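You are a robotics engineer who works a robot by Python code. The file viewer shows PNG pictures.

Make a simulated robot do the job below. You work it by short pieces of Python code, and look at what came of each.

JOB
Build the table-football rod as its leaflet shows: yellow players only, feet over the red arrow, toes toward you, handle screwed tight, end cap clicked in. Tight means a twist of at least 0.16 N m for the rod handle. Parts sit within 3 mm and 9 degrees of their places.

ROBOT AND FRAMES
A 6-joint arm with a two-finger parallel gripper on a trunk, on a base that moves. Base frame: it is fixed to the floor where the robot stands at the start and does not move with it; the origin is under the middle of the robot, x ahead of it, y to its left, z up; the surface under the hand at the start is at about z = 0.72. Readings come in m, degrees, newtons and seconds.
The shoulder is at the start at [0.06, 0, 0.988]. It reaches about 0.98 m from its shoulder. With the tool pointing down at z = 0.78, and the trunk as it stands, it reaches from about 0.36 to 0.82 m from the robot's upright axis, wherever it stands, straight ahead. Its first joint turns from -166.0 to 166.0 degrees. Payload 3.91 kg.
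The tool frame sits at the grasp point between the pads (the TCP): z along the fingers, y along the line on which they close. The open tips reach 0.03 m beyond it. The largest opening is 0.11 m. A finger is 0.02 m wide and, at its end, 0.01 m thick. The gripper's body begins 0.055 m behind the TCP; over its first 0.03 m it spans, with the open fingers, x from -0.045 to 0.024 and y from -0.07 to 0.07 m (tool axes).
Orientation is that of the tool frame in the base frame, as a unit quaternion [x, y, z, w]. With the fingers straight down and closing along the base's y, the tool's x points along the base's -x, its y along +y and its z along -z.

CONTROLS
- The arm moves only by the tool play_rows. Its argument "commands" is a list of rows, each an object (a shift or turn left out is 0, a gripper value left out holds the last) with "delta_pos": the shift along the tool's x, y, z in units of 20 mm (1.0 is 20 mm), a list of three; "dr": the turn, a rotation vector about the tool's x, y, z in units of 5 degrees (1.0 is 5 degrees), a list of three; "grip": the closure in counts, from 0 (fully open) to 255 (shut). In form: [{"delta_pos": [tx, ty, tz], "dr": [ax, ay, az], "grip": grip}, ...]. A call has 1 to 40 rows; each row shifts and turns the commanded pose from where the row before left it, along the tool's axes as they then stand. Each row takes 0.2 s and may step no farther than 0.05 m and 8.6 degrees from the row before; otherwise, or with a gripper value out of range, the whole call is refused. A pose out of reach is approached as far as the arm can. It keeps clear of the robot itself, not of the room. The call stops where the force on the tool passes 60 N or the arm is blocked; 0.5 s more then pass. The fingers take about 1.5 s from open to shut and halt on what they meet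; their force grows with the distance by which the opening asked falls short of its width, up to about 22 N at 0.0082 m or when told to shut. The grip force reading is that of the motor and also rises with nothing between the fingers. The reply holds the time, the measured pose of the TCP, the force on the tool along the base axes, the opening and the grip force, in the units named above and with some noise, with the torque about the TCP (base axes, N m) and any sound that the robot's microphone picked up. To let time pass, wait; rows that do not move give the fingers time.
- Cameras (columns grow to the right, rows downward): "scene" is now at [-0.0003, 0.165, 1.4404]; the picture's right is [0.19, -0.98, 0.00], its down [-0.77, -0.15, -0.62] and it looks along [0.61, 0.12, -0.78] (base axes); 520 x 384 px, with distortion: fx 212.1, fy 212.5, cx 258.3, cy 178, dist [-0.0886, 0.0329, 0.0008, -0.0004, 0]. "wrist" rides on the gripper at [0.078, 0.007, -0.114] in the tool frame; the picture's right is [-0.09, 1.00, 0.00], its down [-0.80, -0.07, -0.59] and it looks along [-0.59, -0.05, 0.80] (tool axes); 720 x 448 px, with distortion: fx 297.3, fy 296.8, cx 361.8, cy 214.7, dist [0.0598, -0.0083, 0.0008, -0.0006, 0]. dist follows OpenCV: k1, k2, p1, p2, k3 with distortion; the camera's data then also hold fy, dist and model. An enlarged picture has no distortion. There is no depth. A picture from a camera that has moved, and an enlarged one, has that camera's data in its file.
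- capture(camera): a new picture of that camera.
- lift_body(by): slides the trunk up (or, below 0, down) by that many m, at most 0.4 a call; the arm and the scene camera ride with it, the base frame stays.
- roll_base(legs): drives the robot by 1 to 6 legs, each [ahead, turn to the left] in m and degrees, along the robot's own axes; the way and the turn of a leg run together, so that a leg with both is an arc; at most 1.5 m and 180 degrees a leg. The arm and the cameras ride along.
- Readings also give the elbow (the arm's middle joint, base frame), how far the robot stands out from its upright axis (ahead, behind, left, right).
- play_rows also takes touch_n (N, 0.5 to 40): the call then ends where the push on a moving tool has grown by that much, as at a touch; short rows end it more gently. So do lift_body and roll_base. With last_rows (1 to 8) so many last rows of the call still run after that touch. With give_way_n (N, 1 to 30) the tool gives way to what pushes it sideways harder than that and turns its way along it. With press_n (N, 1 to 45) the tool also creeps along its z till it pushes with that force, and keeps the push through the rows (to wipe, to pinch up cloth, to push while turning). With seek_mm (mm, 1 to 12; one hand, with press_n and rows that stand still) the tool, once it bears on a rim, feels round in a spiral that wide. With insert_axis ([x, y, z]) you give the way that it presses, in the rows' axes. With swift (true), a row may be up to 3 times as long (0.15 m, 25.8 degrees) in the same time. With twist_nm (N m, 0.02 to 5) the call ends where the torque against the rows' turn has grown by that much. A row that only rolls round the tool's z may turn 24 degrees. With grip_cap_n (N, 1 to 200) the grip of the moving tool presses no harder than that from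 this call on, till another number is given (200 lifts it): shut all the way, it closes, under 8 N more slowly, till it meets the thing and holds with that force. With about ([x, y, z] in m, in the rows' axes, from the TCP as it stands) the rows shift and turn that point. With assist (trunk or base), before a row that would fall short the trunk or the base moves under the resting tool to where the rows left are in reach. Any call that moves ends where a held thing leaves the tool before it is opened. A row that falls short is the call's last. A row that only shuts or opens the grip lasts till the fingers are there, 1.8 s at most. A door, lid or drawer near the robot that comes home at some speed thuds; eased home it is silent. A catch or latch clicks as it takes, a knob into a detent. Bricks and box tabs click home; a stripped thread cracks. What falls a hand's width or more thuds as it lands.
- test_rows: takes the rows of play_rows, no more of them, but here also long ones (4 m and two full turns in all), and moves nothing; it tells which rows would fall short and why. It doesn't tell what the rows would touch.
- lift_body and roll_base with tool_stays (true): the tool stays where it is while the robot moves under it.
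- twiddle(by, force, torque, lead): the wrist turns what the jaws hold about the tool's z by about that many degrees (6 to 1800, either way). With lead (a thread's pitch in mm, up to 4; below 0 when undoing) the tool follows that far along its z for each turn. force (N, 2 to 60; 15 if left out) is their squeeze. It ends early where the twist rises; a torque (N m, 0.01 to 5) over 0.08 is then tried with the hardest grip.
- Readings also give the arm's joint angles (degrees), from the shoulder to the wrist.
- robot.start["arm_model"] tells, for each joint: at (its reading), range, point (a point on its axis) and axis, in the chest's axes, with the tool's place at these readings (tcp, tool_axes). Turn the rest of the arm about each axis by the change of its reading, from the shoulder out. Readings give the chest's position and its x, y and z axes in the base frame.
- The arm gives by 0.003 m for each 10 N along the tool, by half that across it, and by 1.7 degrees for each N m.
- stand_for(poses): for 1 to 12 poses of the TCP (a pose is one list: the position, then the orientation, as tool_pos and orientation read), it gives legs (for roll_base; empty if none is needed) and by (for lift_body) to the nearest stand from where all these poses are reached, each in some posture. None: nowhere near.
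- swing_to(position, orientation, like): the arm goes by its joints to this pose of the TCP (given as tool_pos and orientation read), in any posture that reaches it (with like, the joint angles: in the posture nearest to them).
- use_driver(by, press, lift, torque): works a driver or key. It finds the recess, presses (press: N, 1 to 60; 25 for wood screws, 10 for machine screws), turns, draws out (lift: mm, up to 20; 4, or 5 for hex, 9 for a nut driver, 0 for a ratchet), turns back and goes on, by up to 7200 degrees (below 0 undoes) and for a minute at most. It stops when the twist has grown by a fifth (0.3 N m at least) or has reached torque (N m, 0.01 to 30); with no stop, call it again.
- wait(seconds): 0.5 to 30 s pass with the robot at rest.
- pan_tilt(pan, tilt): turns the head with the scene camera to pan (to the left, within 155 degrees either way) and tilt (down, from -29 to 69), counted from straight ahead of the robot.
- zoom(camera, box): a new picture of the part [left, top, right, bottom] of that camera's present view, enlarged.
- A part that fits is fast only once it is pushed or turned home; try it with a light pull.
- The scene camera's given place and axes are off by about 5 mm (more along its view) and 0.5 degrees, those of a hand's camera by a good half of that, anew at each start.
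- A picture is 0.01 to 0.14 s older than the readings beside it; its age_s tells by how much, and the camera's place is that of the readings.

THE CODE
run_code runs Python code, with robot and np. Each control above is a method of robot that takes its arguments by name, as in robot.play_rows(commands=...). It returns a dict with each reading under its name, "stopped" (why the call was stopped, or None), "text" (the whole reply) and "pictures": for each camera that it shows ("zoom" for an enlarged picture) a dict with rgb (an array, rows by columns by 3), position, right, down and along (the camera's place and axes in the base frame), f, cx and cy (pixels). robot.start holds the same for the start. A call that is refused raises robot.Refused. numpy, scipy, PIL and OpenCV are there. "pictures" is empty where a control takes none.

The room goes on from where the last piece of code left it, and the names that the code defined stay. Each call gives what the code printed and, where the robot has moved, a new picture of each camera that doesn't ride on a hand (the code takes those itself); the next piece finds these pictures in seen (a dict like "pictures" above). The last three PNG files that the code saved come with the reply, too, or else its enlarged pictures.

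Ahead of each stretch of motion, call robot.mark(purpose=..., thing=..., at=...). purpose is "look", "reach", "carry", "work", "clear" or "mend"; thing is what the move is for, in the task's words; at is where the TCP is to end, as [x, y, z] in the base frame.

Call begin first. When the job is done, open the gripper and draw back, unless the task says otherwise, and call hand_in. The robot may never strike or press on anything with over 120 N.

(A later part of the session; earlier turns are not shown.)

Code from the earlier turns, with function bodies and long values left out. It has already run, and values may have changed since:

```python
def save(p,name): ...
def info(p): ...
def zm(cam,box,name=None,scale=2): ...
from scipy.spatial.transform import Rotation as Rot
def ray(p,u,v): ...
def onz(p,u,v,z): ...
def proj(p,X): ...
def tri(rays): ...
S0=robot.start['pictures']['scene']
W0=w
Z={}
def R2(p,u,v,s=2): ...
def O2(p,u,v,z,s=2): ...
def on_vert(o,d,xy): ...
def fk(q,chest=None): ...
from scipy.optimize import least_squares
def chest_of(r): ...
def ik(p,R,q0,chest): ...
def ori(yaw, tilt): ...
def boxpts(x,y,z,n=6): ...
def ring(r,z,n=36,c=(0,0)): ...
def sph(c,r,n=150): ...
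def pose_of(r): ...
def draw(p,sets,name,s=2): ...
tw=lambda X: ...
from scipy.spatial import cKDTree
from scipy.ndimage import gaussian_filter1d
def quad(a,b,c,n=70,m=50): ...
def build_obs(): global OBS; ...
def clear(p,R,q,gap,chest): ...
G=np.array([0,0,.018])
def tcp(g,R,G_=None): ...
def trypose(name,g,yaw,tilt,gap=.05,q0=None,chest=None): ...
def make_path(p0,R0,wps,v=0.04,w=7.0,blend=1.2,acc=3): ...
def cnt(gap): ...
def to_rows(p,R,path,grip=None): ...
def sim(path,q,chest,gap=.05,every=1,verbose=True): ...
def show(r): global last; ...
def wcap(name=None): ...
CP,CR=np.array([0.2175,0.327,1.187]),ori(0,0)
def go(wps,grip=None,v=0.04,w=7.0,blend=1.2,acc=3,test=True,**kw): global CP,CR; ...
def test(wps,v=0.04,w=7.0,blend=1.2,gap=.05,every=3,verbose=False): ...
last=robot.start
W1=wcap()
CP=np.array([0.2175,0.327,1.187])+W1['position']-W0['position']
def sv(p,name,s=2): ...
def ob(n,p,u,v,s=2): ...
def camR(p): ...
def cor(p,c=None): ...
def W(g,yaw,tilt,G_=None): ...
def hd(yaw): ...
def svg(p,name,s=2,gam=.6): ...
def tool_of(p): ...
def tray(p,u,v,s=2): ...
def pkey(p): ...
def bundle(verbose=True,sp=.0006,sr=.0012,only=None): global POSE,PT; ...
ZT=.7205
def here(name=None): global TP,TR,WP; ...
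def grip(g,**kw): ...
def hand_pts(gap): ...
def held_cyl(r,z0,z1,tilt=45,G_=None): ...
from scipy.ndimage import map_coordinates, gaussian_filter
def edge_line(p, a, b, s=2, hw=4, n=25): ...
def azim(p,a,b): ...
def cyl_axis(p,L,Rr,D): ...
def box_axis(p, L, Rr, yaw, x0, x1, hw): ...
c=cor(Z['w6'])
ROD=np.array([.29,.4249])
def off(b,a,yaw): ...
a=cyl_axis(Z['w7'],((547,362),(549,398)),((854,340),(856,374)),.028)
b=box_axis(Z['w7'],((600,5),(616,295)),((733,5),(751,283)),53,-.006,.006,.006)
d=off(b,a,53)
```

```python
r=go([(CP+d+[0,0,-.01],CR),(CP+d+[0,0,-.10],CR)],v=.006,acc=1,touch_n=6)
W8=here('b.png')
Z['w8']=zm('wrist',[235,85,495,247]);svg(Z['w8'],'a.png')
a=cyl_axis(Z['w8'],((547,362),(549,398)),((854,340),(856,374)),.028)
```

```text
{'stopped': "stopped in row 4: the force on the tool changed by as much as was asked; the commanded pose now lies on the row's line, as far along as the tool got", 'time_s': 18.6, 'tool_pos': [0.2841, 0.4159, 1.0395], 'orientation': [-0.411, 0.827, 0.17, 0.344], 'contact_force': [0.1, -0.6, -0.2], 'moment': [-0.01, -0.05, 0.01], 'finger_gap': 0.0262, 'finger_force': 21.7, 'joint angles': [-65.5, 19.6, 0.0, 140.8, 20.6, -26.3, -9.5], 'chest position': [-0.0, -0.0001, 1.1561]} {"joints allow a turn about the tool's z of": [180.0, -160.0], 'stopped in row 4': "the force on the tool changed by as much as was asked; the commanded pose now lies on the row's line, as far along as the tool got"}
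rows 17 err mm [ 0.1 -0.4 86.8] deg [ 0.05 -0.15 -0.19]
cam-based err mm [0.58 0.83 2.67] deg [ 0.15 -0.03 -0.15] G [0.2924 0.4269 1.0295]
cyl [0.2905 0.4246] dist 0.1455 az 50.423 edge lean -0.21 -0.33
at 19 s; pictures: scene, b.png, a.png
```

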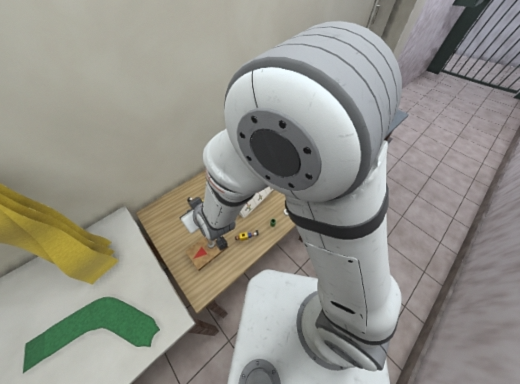

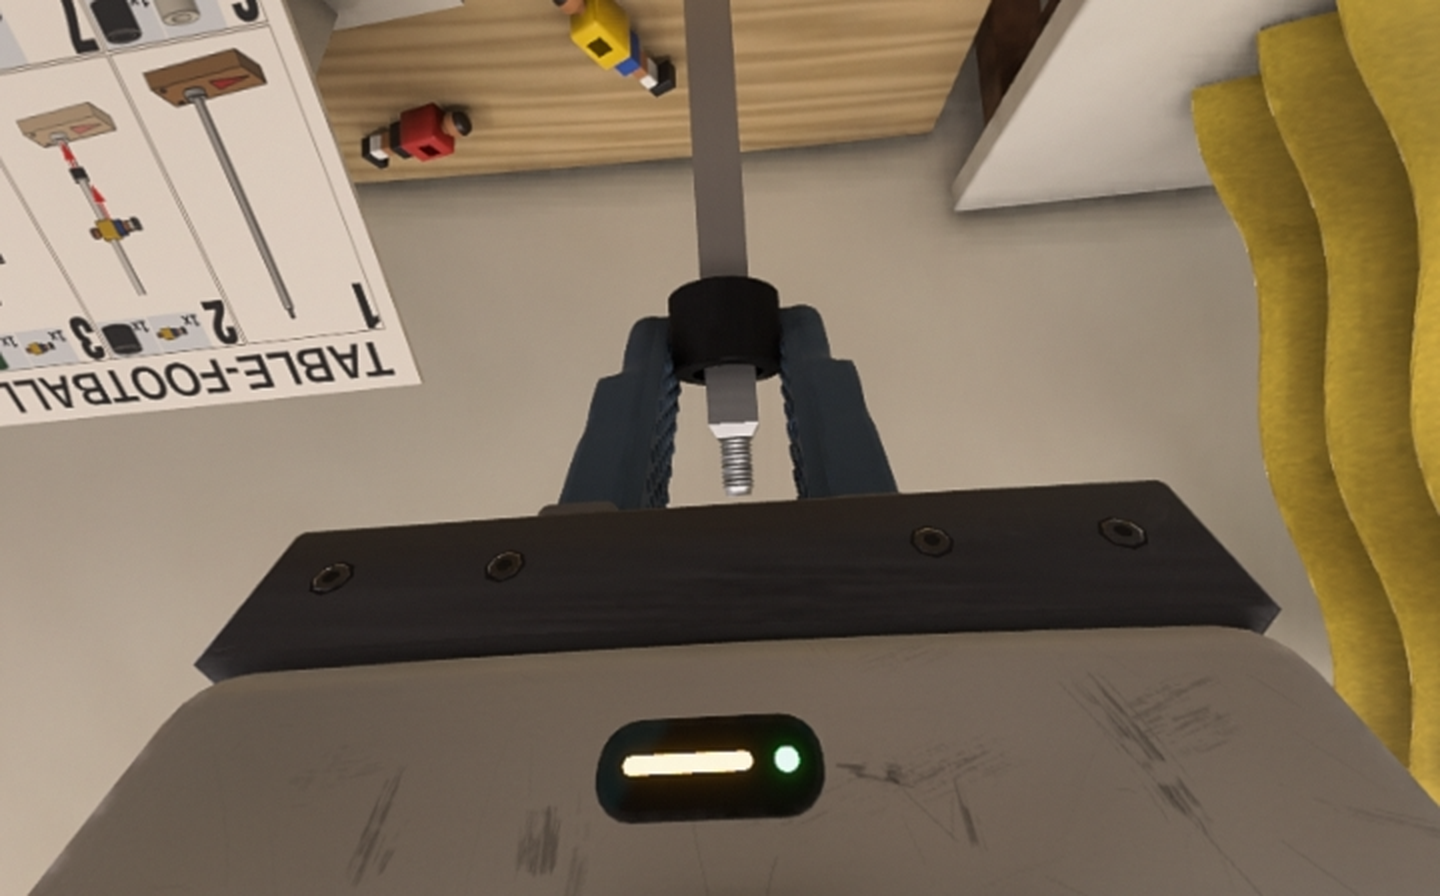

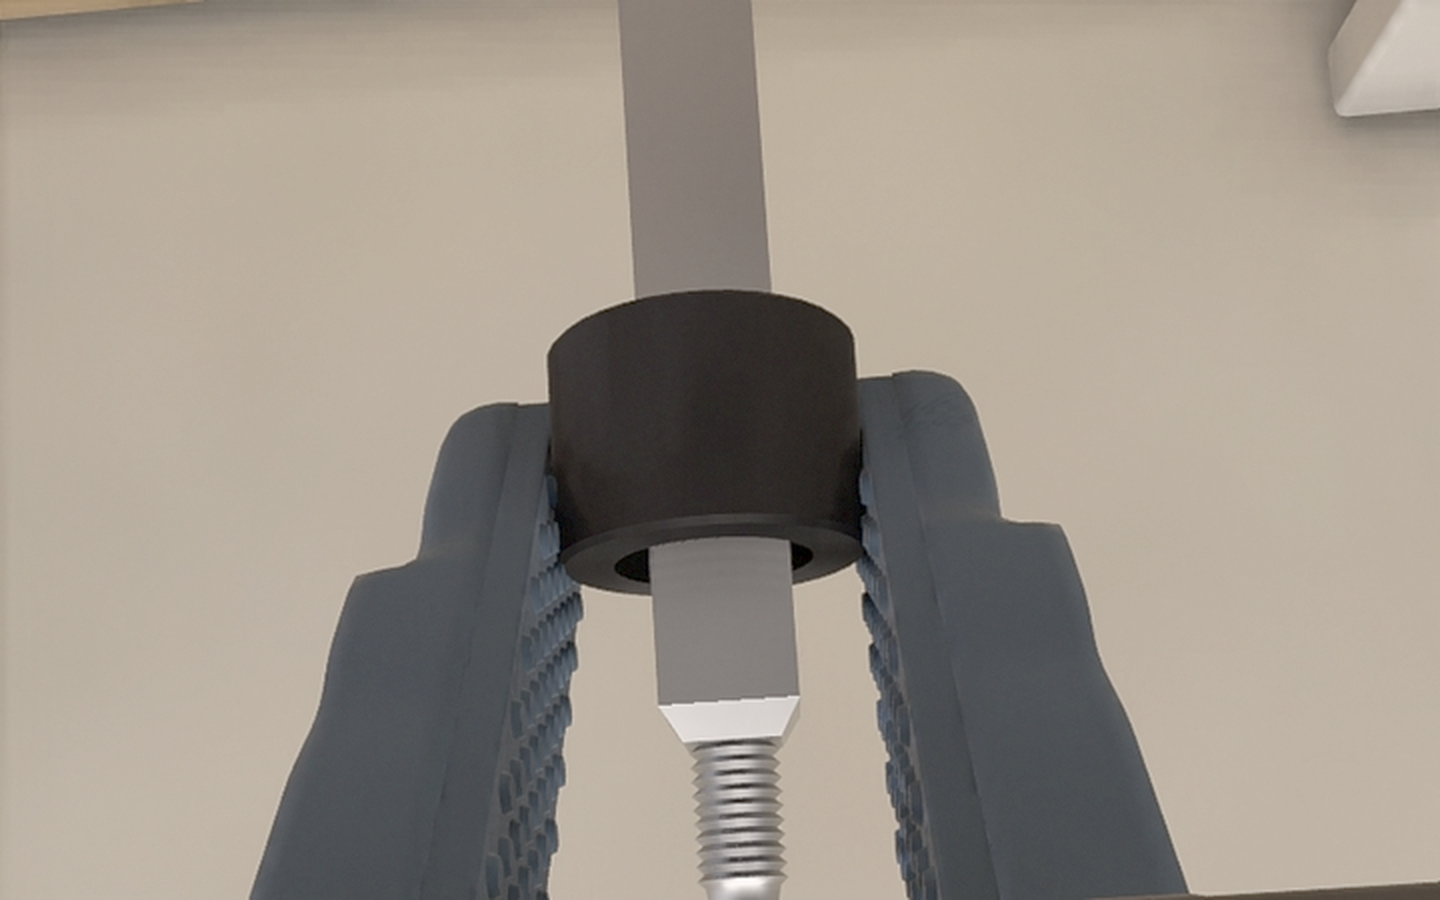

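```python
b=box_axis(Z['w8'],((618,5),(635,290)),((752,5),(770,285)),53,-.006,.006,.006)
d=off(b,a,53)
CP,CR=TP.copy(),TR.copy()
r=go([(CP+.5*d+[0,0,-.01],CR),(CP+.5*d+[0,0,-.085],CR)],v=.005,acc=1,touch_n=15)
W9=here()
Z['w9']=zm('wrist',[235,85,495,247]);svg(Z['w9'],'a.png')
zm('scene',[160,170,280,275],'b.png');
```

```text
box [0.2894 0.4246] dist 0.1448 az 50.752 edge lean -0.07 -0.07
offset fwd -0.68 left 0.86 mm
{'stopped': None, 'time_s': 22.6, 'tool_pos': [0.2839, 0.4153, 0.9561], 'orientation': [-0.41, 0.827, 0.172, 0.345], 'contact_force': [-0.5, 3.5, 0.0], 'moment': [0.11, 0.0, 0.06], 'finger_gap': 0.0262, 'finger_force': 22.1, 'joint angles': [-65.6, 34.6, 0.0, 140.4, 13.9, -40.4, -1.5], 'chest position': [-0.0002, 0.0001, 1.156]} {"joints allow a turn about the tool's z of": [170.0, -170.0]}
rows 18 err mm [-0.2 -1.4 -1.1] deg [0.13 0.04 0.11]
cam-based err mm [-0.68 -0.91 -1.04] deg [0.22 0.09 0.05] G [0.2912 0.426  0.9435]
at 23 s; pictures: scene, a.png, b.png
```

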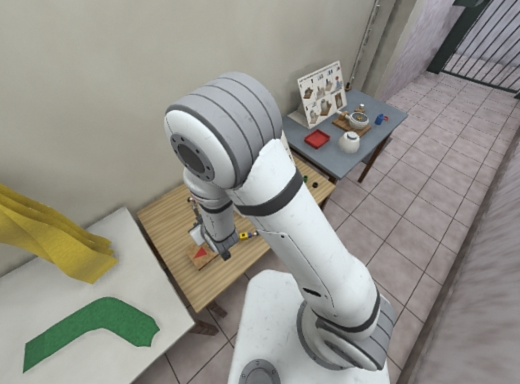

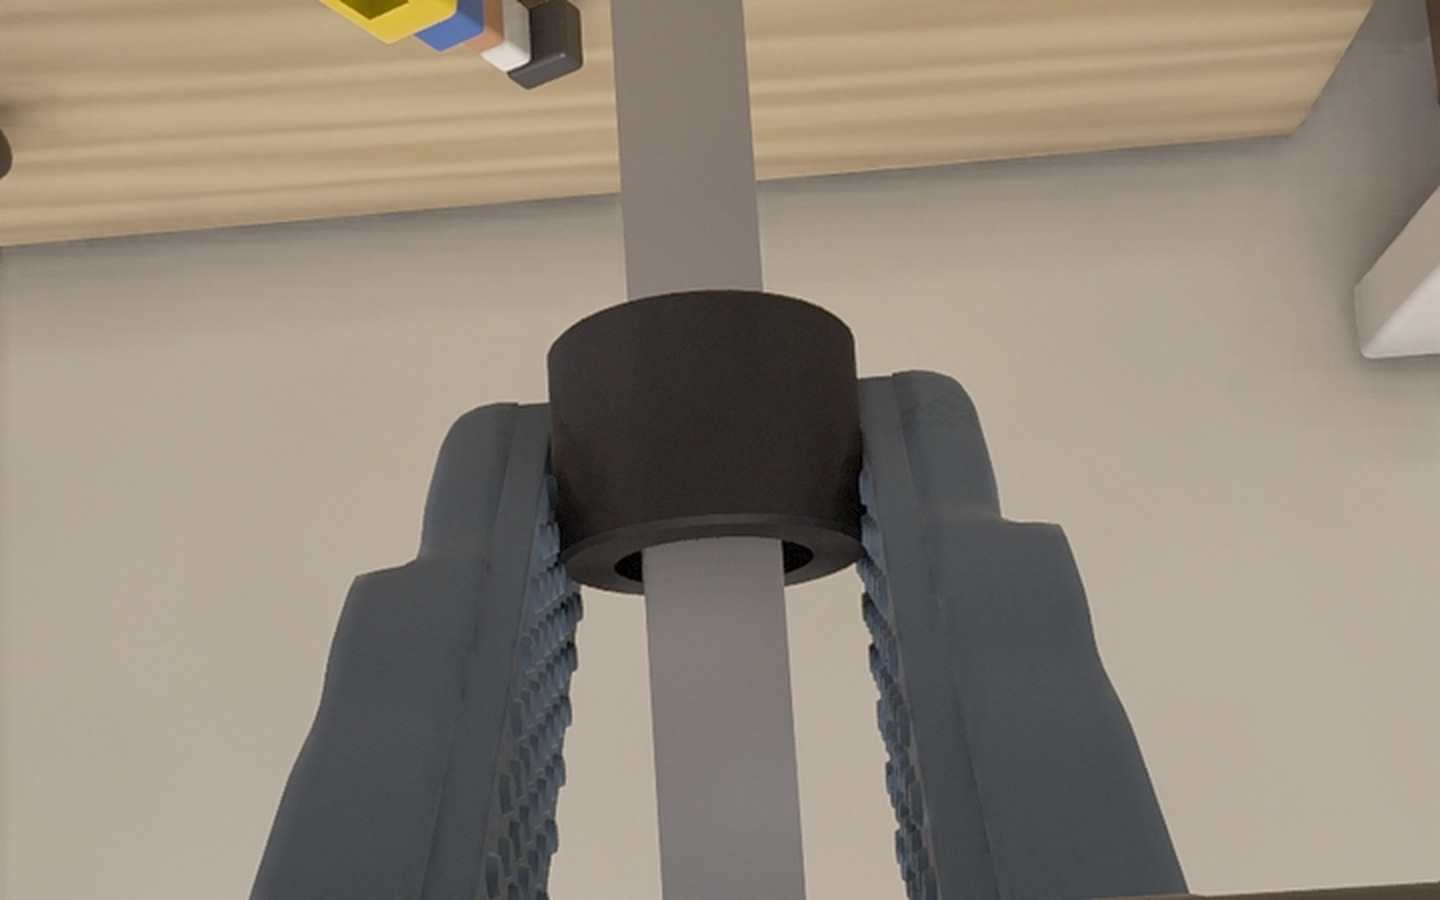

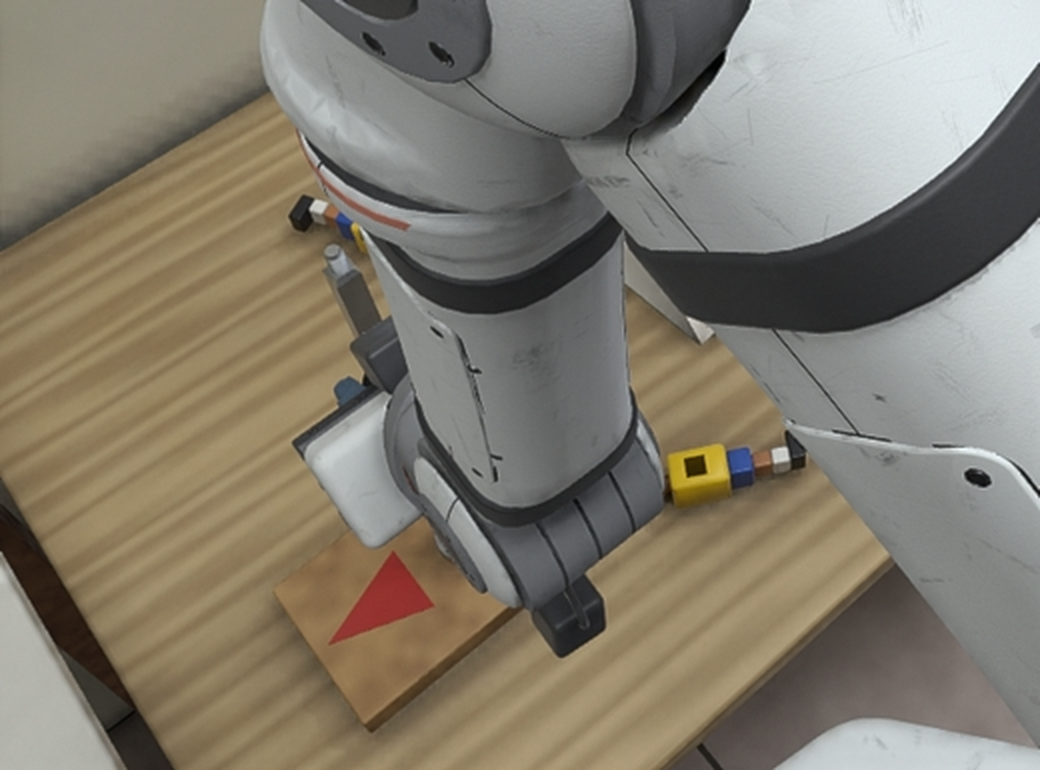

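```python
a=cyl_axis(Z['w9'],((547,362),(549,398)),((854,340),(856,374)),.028)
b=box_axis(Z['w9'],((618,150),(626,295)),((753,150),(762,285)),53,-.006,.006,.006)
d=off(b,a,53)
gz=(TP+TR@G)[2]
r=go([(CP+[0,.0005,.7675-gz],CR)],v=.018)
W10=here()
Z['w10']=zm('wrist',[235,60,495,222]);svg(Z['w10'],'a.png')
sv(W10,'b.png')
```

```text
cyl [0.2892 0.4238] dist 0.1455 az 50.551 edge lean -0.27 -0.64
box [0.2892 0.424 ] dist 0.1456 az 50.609 edge lean -0.14 -0.2
offset fwd 0.11 left 0.14 mm
{'stopped': None, 'time_s': 25.4, 'tool_pos': [0.2838, 0.4154, 0.7809], 'orientation': [-0.41, 0.826, 0.172, 0.347], 'contact_force': [2.7, 4.8, 2.4], 'moment': [0.06, -0.05, 0.01], 'finger_gap': 0.0262, 'finger_force': 21.8, 'joint angles': [-65.7, 65.0, 0.0, 128.7, 10.7, -59.0, 3.6], 'chest position': [-0.0, -0.0, 1.1561]} {"joints allow a turn about the tool's z of": [160.0, -170.0]}
rows 12 err mm [-0.3 -1.8 -0.3] deg [ 0.24 -0.18  0.12]
cam-based err mm [-0.57 -1.65 -0.19] deg [ 0.35 -0.19  0.05] G [0.2914 0.4258 0.7684]
at 25 s; pictures: scene, a.png, b.png
```

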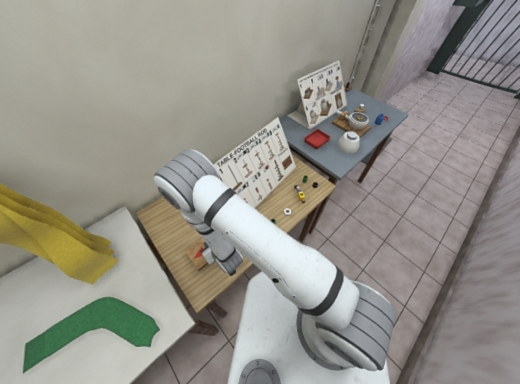

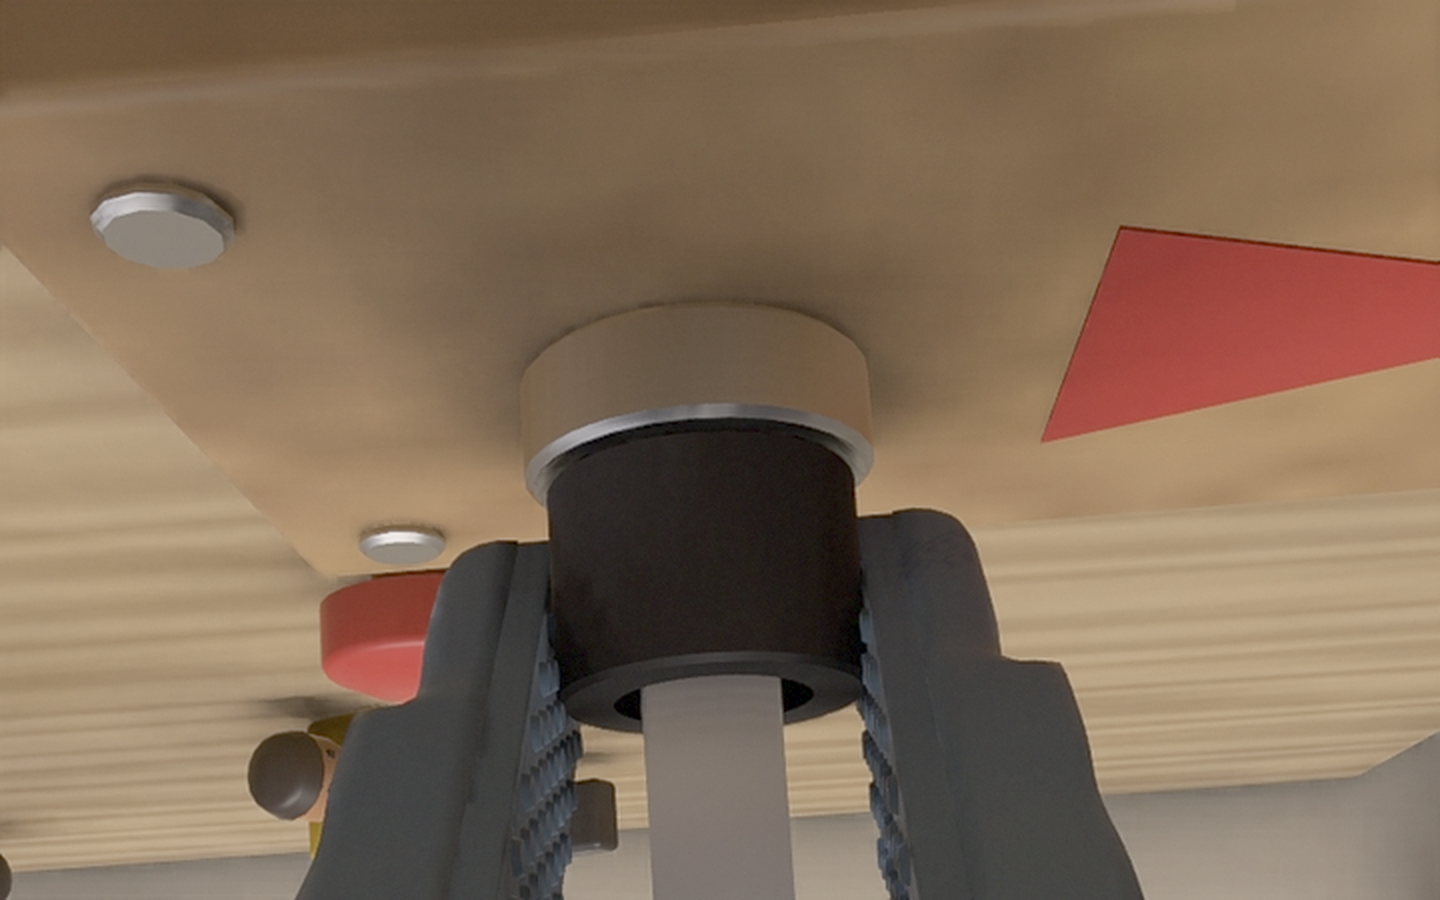

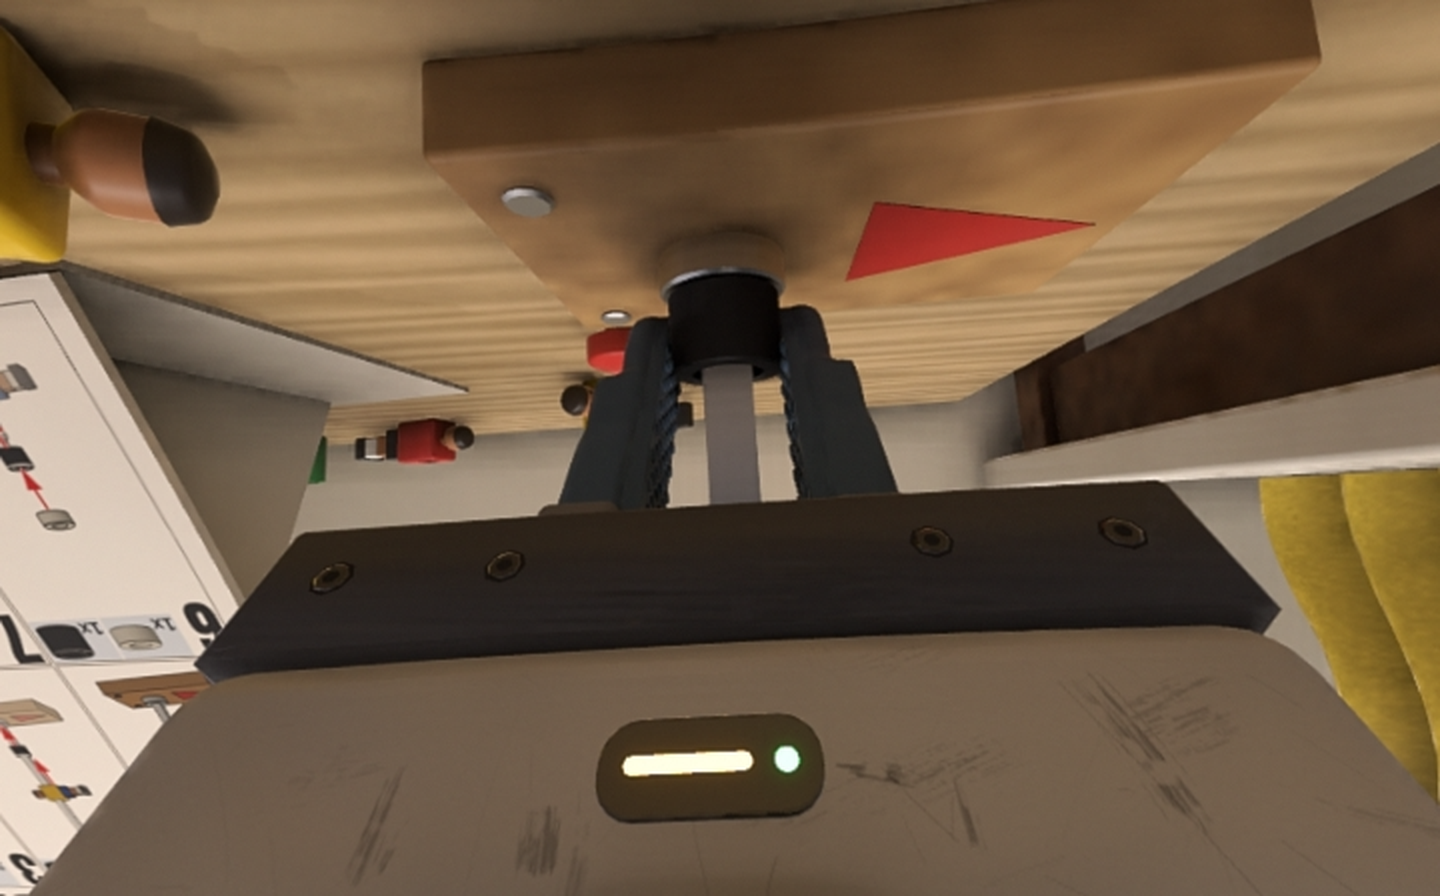

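```python
for k,a_ in dict(a_near=(1120,227),a_far=(1041,442),sc_near=(164,238),sc_far=(402,550)).items(): ob(k,Z['w10'],*a_)
ob('tip',W10,1096,224.5)
bundle(only=['stud','p1','p2','p3','g1','fl','tip','a_near','a_far','sc_near','sc_far','ltl'])
v=PT['tip']-(PT['sc_near']+PT['sc_far'])/2;print('arrow dir',np.degrees(np.arctan2(v[1],v[0])))
def ang(v): return float(np.degrees(np.arctan2(v[1],v[0])))
c=cor(Z['w_p1']);zt=PT['p1'][2]
q=[O2(c,*a_,zt) for a_ in ((722,189),(770,165),(795,210),(748,234))];print(ang(q[0]-q[1]),ang(q[3]-q[2]),ang(q[1]-q[2]),ang(q[0]-q[3]))
P1=np.array([*PT['p1'][:2],ZT+.020])
CP,CR=TP-[.0005,.001,0],TR.copy()
wps=[W(np.r_[ROD,.78]-.04*hd(53),55,45),W([.31,.32,.82],85,45),W(P1-.02*hd(112)+[0,0,.065],112,45)]
test(wps,verbose=True,every=2)
```

```text
wrist [-0.0015 -0.0001  0.0016 -0.0022  0.0012 -0.0028] +- [0.0004 0.0006 0.001  0.0018 0.002  0.0018]
scene [-0.0015  0.0006 -0.0007  0.0064  0.0019  0.0032]
rms mm 0.4050914704422679 cost 46.33778389005959 dof 96
a_far [0.2761 0.4645 0.74  ] +- [0.8 0.8 0.9] ['s0.1', 'w0.2', 's0.8', 'w0.0']
a_near [0.2495 0.4294 0.7399] +- [0.8 0.8 0.9] ['s0.0', 'w0.2', 's0.5', 'w0.0']
fl [0.2906 0.4258 0.7475] +- [1.1 1.  2.6] ['s0.1', 'w0.1', 's0.2']
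g1 [0.4434 0.1846 0.7575] +- [1.6 1.  2.3] ['s0.0', 'w0.0']
ltl [0.5261 0.451  0.984 ] +- [0.9 0.7 0.9] ['s0.4', 'w0.1', 'w0.2']
p1 [0.3543 0.301  0.7535] +- [1.2 0.8 2.2] ['s0.5', 's0.2', 'w0.0']
p2 [0.6127 0.0686 0.7527] +- [1.9 1.3 2. ] ['s0.5', 's0.3', 'w0.1', 'w0.3']
p3 [0.4837 0.5469 0.7516] +- [0.9 0.8 0.8] ['s0.4', 's0.3', 'w0.1', 'w0.1']
sc_far [0.3412 0.4326 0.7414] +- [0.9 0.8 0.9] ['s0.1', 'w0.0', 's0.3', 'w0.1']
sc_near [0.2975 0.375  0.7418] +- [0.9 0.7 1. ] ['s0.2', 'w0.1', 's0.3', 'w0.0']
stud [0.2907 0.4253 1.0614] +- [1.2 1.3 1.1] ['s0.3', 's0.1', 'w0.0']
tip [0.217  0.4813 0.7401] +- [0.8 0.8 1. ] ['s0.2', 'w0.1', 's0.3', 'w0.0']
arrow dir 142.86251242091473
-67.633432079933 -66.80096544948594 -156.8682538735256 -156.57822131115373
0 [0.277 0.406 0.784] [-66.  64.   0. 131.  10. -60.   4.] 0.0 {'leaf': 0.152, 'rod': 0.016, 'tab': 0.036}
2 [0.269 0.369 0.8  ] [-60.  63.   0. 138.  -0. -66.  -0.] 0.0 {'leaf': 0.151, 'rod': 0.026, 'tab': 0.051}
4 [0.289 0.336 0.817] [-46.  60.   0. 140. -21. -64. -10.] 0.0 {'leaf': 0.134, 'rod': 0.048, 'tab': 0.068}
6 [0.312 0.307 0.83 ] [-34.  57.   0. 139. -43. -56. -15.] 0.0 {'leaf': 0.119, 'rod': 0.08, 'tab': 0.081}
8 [0.339 0.288 0.825] [-26.  57.   0. 132. -65. -48. -12.] 0.0 {'leaf': 0.099, 'rod': 0.106, 'tab': 0.076}
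10 [0.362 0.274 0.819] [-21.  58.   0. 125. -85. -45.  -4.] 0.0 {'leaf': 0.084, 'rod': 0.13, 'tab': 0.071}
11 [0.367 0.271 0.818] [-21.  58.   0. 124. -89. -45.  -3.] 0.0 {'leaf': 0.082, 'rod': 0.135, 'tab': 0.069}
rows 12 min clear {'leaf': 0.082, 'rod': 0.016, 'tab': 0.036} max joint step 12.0 ik err 0.0 end q [-21.  58.   0. 124. -89. -45.  -3.]
would fall short: row 3, 4, 5, 6, 7, 8, 9, 10, 11, 12 (row 3: the arm would meet the robot's body; short by 0.011 m and 3.0 degrees; another posture of the arm reaches the last pose; with assist the robot looks for a place from which the rows are in reach)
at 25 s; pictures: scene
```

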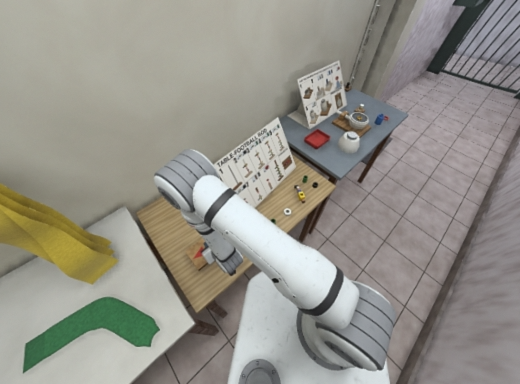

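```python
print(tri([R2(cor(S0),775,815,3),R2(cor(W0),520,45)]))
for zt in (.68,.72,.76):
    print(zt,[O2(cor(S0),*a_,zt,3)[:2] for a_ in ((1000,843),(810,808),(747,860),(685,1150))],[O2(cor(W0),*a_,zt)[:2] for a_ in ((130,78),(480,55),(20,30))])
print('base',[O2(cor(W0),*a_,.2)[:2] for a_ in ((440,97),(600,82),(655,15))])
sv(W1,'a.png')
for wps in ([W(np.r_[ROD,.80]-.028*hd(65),68,45),W([.335,.36,.83],100,45),W(P1-.02*hd(113)+[0,0,.065],113,45)],):
    test(wps,verbose=True,every=1,gap=.055)
```

```text
(array([0.1621, 0.1961, 0.8176]), [0.004036971206160497, 0.00403697120616049])
0.68 [array([ 0.2088, -0.0504]), array([0.209 , 0.1669]), array([0.1405, 0.2263]), array([-0.1068,  0.2286])] [array([ 0.1776, -0.1856]), array([0.1775, 0.1177]), array([ 0.1409, -0.2488])]
0.72 [array([ 0.1978, -0.039 ]), array([0.1979, 0.1669]), array([0.133 , 0.2231]), array([-0.1012,  0.2254])] [array([ 0.1752, -0.1521]), array([0.1751, 0.1316]), array([ 0.1408, -0.2112])]
0.76 [array([ 0.1867, -0.0276]), array([0.1869, 0.1669]), array([0.1256, 0.22  ]), array([-0.0957,  0.2221])] [array([ 0.1728, -0.1186]), array([0.1727, 0.1455]), array([ 0.1408, -0.1737])]
base [array([ 0.2566, -0.131 ]), array([0.2533, 0.1266]), array([0.1762, 0.2267])]
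0 [0.282 0.411 0.786] [-65.  64.   0. 130.   8. -60.   3.] 0.0 {'leaf': 0.147, 'rod': 0.016, 'tab': 0.037}
1 [0.279 0.402 0.795] [-62.  63.   0. 132.   2. -61.   1.] 0.0 {'leaf': 0.149, 'rod': 0.018, 'tab': 0.047}
2 [0.277 0.391 0.809] [-58.  61.   0. 135.  -7. -61.  -3.] 0.0 {'leaf': 0.15, 'rod': 0.019, 'tab': 0.06}
3 [0.285 0.381 0.818] [-53.  59.   0. 136. -17. -59.  -6.] 0.0 {'leaf': 0.142, 'rod': 0.017, 'tab': 0.069}
4 [0.298 0.372 0.824] [-47.  58.   0. 135. -28. -56.  -8.] 0.0 {'leaf': 0.128, 'rod': 0.016, 'tab': 0.076}
5 [0.312 0.363 0.831] [-42.  56.   0. 133. -40. -52.  -9.] 0.0 {'leaf': 0.115, 'rod': 0.024, 'tab': 0.082}
6 [0.326 0.354 0.837] [-37.  55.   0. 131. -52. -49.  -7.] 0.0 {'leaf': 0.103, 'rod': 0.037, 'tab': 0.088}
7 [0.34  0.337 0.838] [-32.  55.   0. 129. -65. -46.  -5.] 0.0 {'leaf': 0.092, 'rod': 0.059, 'tab': 0.089}
8 [0.353 0.306 0.829] [-27.  56.   0. 126. -78. -46.  -4.] 0.0 {'leaf': 0.083, 'rod': 0.095, 'tab': 0.081}
9 [0.363 0.283 0.822] [-23.  58.   0. 124. -87. -45.  -3.] 0.0 {'leaf': 0.079, 'rod': 0.122, 'tab': 0.073}
10 [0.367 0.271 0.818] [-21.  58.   0. 123. -91. -45.  -2.] 0.0 {'leaf': 0.079, 'rod': 0.136, 'tab': 0.069}
rows 11 min clear {'leaf': 0.079, 'rod': 0.016, 'tab': 0.037} max joint step 12.9 ik err 0.0 end q [-21.  58.   0. 123. -91. -45.  -2.]
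every row is in reach
at 25 s; pictures: scene, a.png
```

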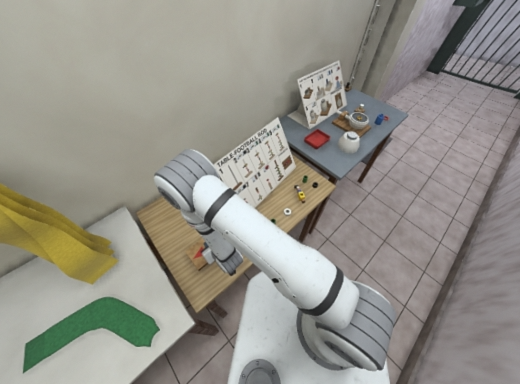

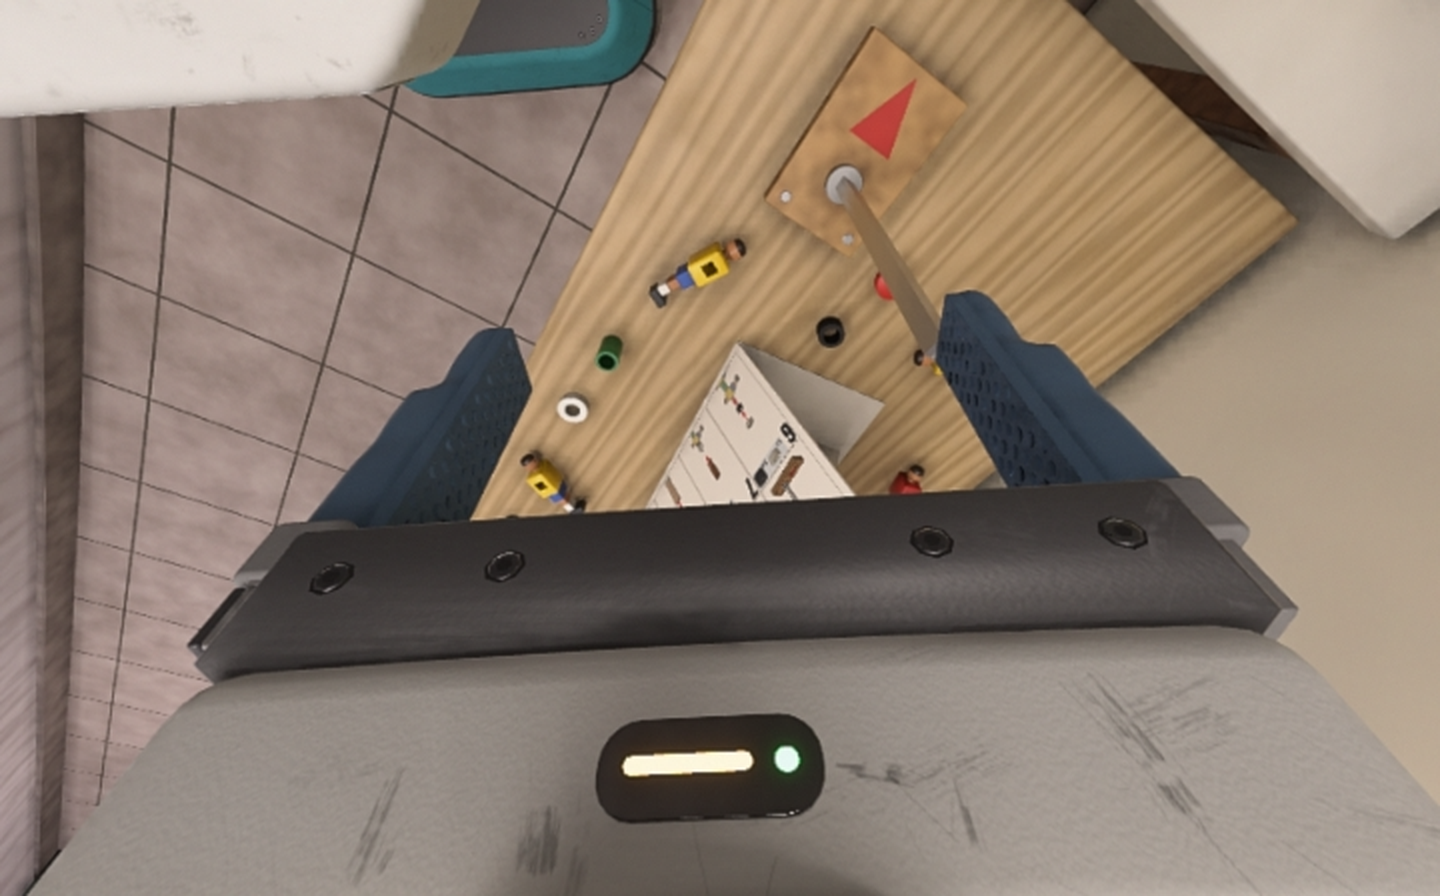

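```python
robot.mark(purpose='clear',thing='first black bumper',at=wps[0][0].tolist())
grip(cnt(.055))
here();CP=(TP+np.array(last['tool_pos']))/2;CR=TR.copy()
robot.mark(purpose='reach',thing='first yellow player',at=W(P1,113,45)[0].tolist())
r=go(wps,v=.035)
W11=here('b.png')
Z['w11']=zm('wrist',[235,5,495,167]);svg(Z['w11'],'a.png',gam=.8)
```

```text
{'stopped': None, 'time_s': 26.9, 'tool_pos': [0.2832, 0.4161, 0.7813], 'orientation': [-0.409, 0.827, 0.171, 0.345], 'contact_force': [-0.2, 0.1, -0.9], 'moment': [-0.02, 0.0, 0.01], 'finger_gap': 0.0553, 'finger_force': 0.1, 'joint angles': [-65.7, 65.1, 0.0, 128.6, 10.6, -58.8, 3.6], 'chest position': [-0.0001, -0.0002, 1.1561]} {'mean force': [0.04, 0.12, -0.13], "joints allow a turn about the tool's z of": [160.0, -170.0]}
cam-based err mm [ 0.32  3.3  -1.07] deg [-0.08  0.15 -0.05] G [0.2911 0.4281 0.7673]
{'stopped': None, 'time_s': 29.8, 'tool_pos': [0.3667, 0.2689, 0.8213], 'orientation': [0.771, -0.509, -0.32, -0.208], 'contact_force': [-0.9, -0.9, 0.3], 'moment': [-0.02, 0.01, 0.0], 'finger_gap': 0.0553, 'finger_force': 0.0, 'joint angles': [-20.6, 58.0, 0.0, 123.2, -91.8, -44.8, -1.3], 'chest position': [-0.0001, -0.0001, 1.1561]} {"joints allow a turn about the tool's z of": [170.0, -170.0]}
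rows 12 err mm [-0.4 -2.   3.1] deg [-0.21  0.22  0.26]
cam-based err mm [-0.36 -0.29  3.07] deg [-0.22  0.16  0.1 ] G [0.3617 0.2822 0.8085]
at 30 s; pictures: scene, b.png, a.png
```

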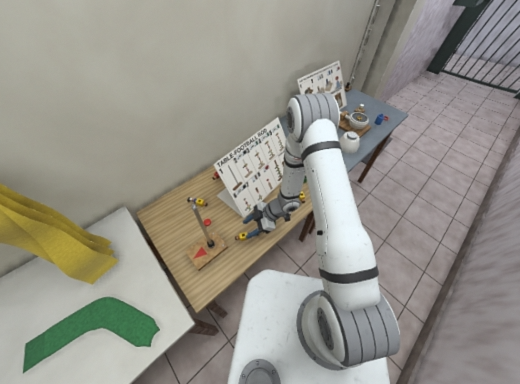

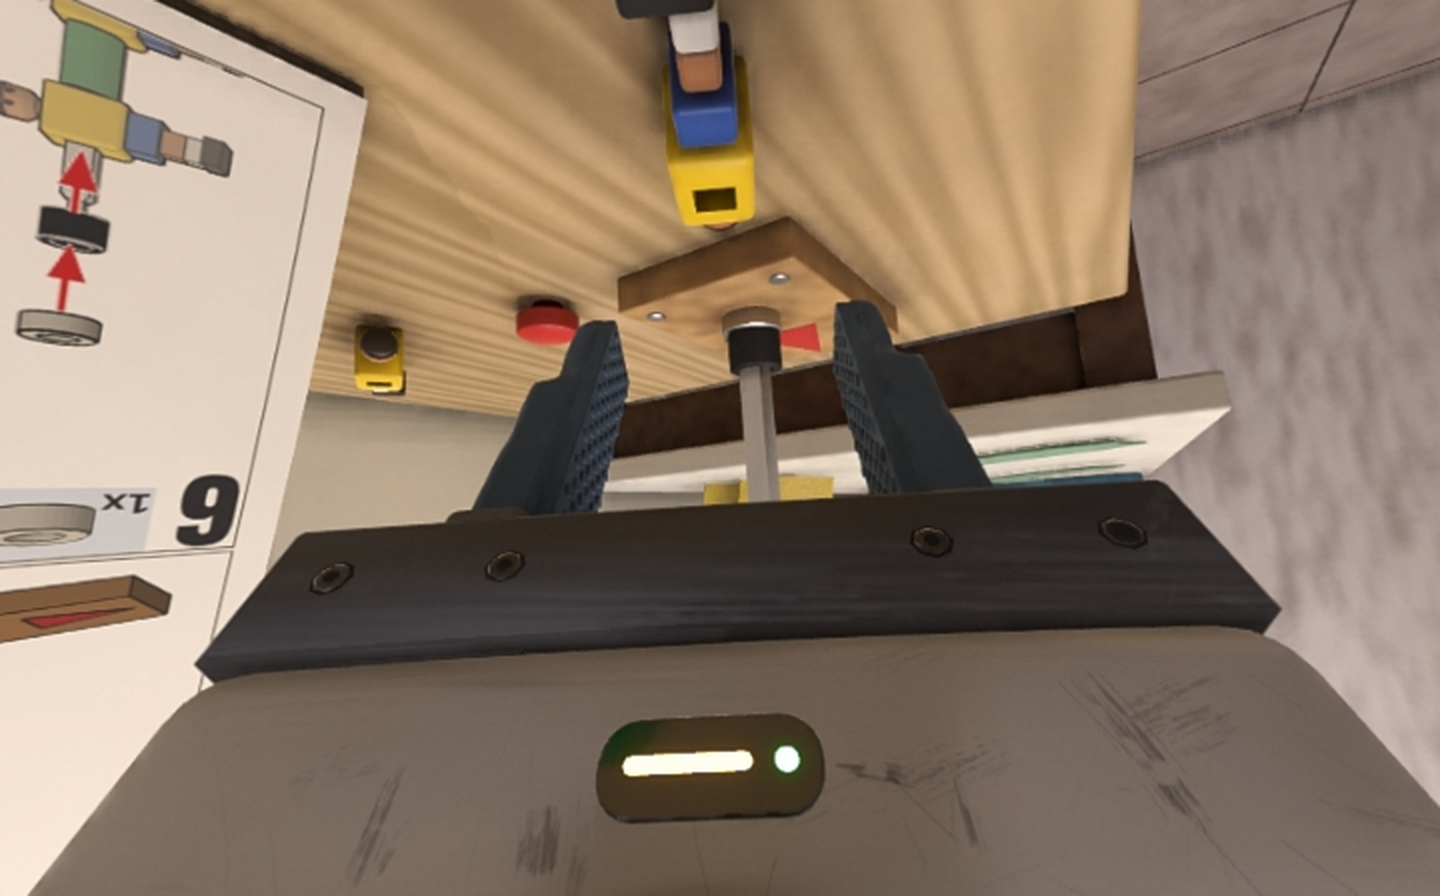

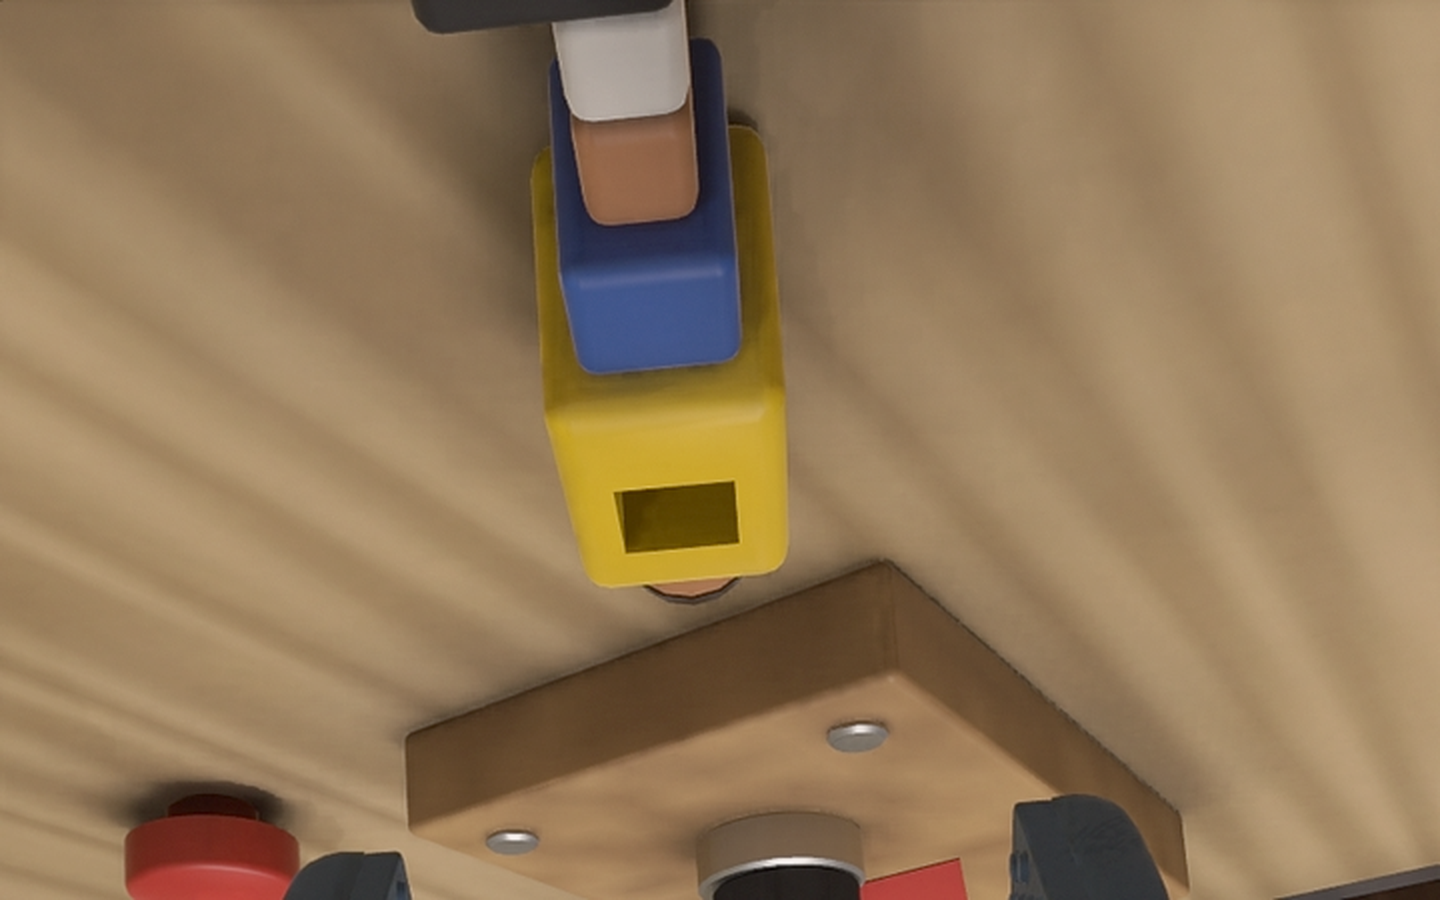

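```python
def isect(l1,l2):
    h=lambda l:np.cross([*l[0],1],[*l[1],1]);x=np.cross(h(l1),h(l2));return x[:2]/x[2]
def quad_refine(p,C,hw=3):
    C=np.array(C,float);L=[edge_line(p,C[i]*.85+C[(i+1)%4]*.15,C[i]*.15+C[(i+1)%4]*.85,hw=hw) for i in range(4)]
    C=np.array([isect(L[i-1],L[i]) for i in range(4)]);return C,isect((C[0],C[2]),(C[1],C[3]))
C,cc=quad_refine(Z['w11'],((613,491),(735,481),(739,543),(626,553)));print(C,cc)
ob('p1',Z['w11'],*cc);ob('sc_near',Z['w11'],857,740);ob('sc_far',Z['w11'],513,845);ob('a_near',Z['w11'],961,859)
bundle(only=['p1','stud','g1'])
c=cor(Z['w11']);q=np.array([O2(c,*x,PT['p1'][2]) for x in C]);print(q.mean(0),[np.linalg.norm(q[i]-q[i-1]) for i in range(4)],ang(q[3]-q[0]),ang(q[2]-q[1]),ang(q[1]-q[0])-90,ang(q[2]-q[3])-90)
for l in (((550,435),(580,565)),((785,420),(788,550))):
    A,B=edge_line(Z['w11'],*l);A=O2(c,*A,PT['p1'][2]-.002);B=O2(c,*B,PT['p1'][2]-.002);print(ang(B-A),(A-q.mean(0))@hd(203),(B-q.mean(0))@hd(203))
PARTS=dict(g1=(.4434,.1846,.012,.04),wh=(.5164,.125,.018,.013),g2=(.715,.057,.012,.04),b2=(.703,.0,.014,.02),cap=(.386,.478,.018,.018),p2=(.6127,.0686,.02,.032),p2h=(.588,.056,.01,.026),p2f=(.665,.095,.018,.026),p3=(.4837,.547,.02,.032))
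_bo=build_obs
def build_obs():
    _bo()
    OBS['parts']=(cKDTree(np.vstack([ring(r_*k,ZT+h*j,16,(x,y)) for x,y,r_,h in PARTS.values() for k,j in ((1,1),(.5,1),(1,.5))])),0)
for n,(u,v,h) in dict(g2=(741,671,.038),b2=(572,570,.02)).items(): print(n,O2(cor(Z['w2_p2']),u,v,ZT+h))
build_obs()
P1=np.array([*PT['p1'][:2],ZT+.020])
test([W(P1-.003*hd(113)+[0,0,.025],113,45),W(P1,113,45)],gap=.055)
```

```text
[[612.6335 491.7233]
 [734.1085 480.5343]
 [738.5675 542.7071]
 [626.3974 553.0984]] [678.1368 518.242 ]
wrist [-0.0016 -0.      0.0019 -0.0019  0.0013 -0.002 ] +- [0.0004 0.0006 0.0008 0.0015 0.0018 0.0017]
scene [-0.0011  0.0005 -0.0006  0.0062  0.0015  0.0041]
rms mm 0.4042332409462098 cost 49.78277317261492 dof 104
g1 [0.4436 0.1847 0.7568] +- [1.4 0.7 2.2] ['s0.1', 'w0.0']
p1 [0.3548 0.3012 0.752 ] +- [0.5 0.6 0.8] ['s0.7', 's0.3', 'w0.1', 'w0.1']
stud [0.2908 0.4251 1.0615] +- [1.1 1.2 1.1] ['s0.3', 's0.1', 'w0.0']
[0.3549 0.301  0.752 ] [np.float64(0.012634097415234993), np.float64(0.012671089771866059), np.float64(0.012576650995366138), np.float64(0.012542537664756838)] 113.60237429970817 113.0186906714557 -246.9581646432463 -246.69849904022576
113.23789746242883 -0.011779514095350135 -0.011672552768175297
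113.06069013425387 0.011820648039945845 0.01184767819318061
g2 [0.7213 0.055  0.7585]
b2 [ 0.701  -0.0009  0.7405]
rows 4 min clear {'leaf': 0.052, 'rod': 0.116, 'parts': 0.016, 'tab': 0.004} max joint step 3.3 ik err 0.0 end q [-24.  68.   0. 117. -84. -45.  -7.]
every row is in reach
at 30 s; pictures: scene
```

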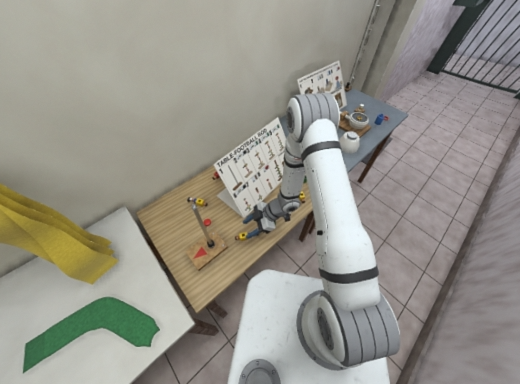

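```python
def sync(k=1.0):
    global CP,CR
    m=.65*TP+.35*np.array(last['tool_pos']);CP=CP+k*(m-CP)
    CR=Rot.from_rotvec(k*Rot.from_matrix(TR@CR.T).as_rotvec()).as_matrix()@CR
sync(.7)
r=go([W(P1-.003*hd(113)+[0,0,.025],113.1,45),W(P1+[0,0,.001],113.1,45)],v=.02)
W12=here()
Z['w12']=zm('wrist',[235,70,495,232]);svg(Z['w12'],'a.png',gam=.8)
```

```text
{'stopped': None, 'time_s': 31.4, 'tool_pos': [0.3593, 0.2883, 0.7535], 'orientation': [0.771, -0.51, -0.32, -0.208], 'contact_force': [-0.3, -0.4, -0.6], 'moment': [0.0, 0.0, -0.02], 'finger_gap': 0.0553, 'finger_force': 0.1, 'joint angles': [-23.7, 68.3, 0.0, 116.9, -84.7, -45.0, -6.9], 'chest position': [-0.0001, -0.0002, 1.1561]} {"joints allow a turn about the tool's z of": [180.0, -160.0]}
rows 6 err mm [-0.5 -1.2 -0.7] deg [-0.25  0.25  0.07]
cam-based err mm [ 0.18 -0.31 -0.99] deg [-0.2   0.29  0.14] G [0.3549 0.3008 0.7405]
at 31 s; pictures: scene, a.png
```

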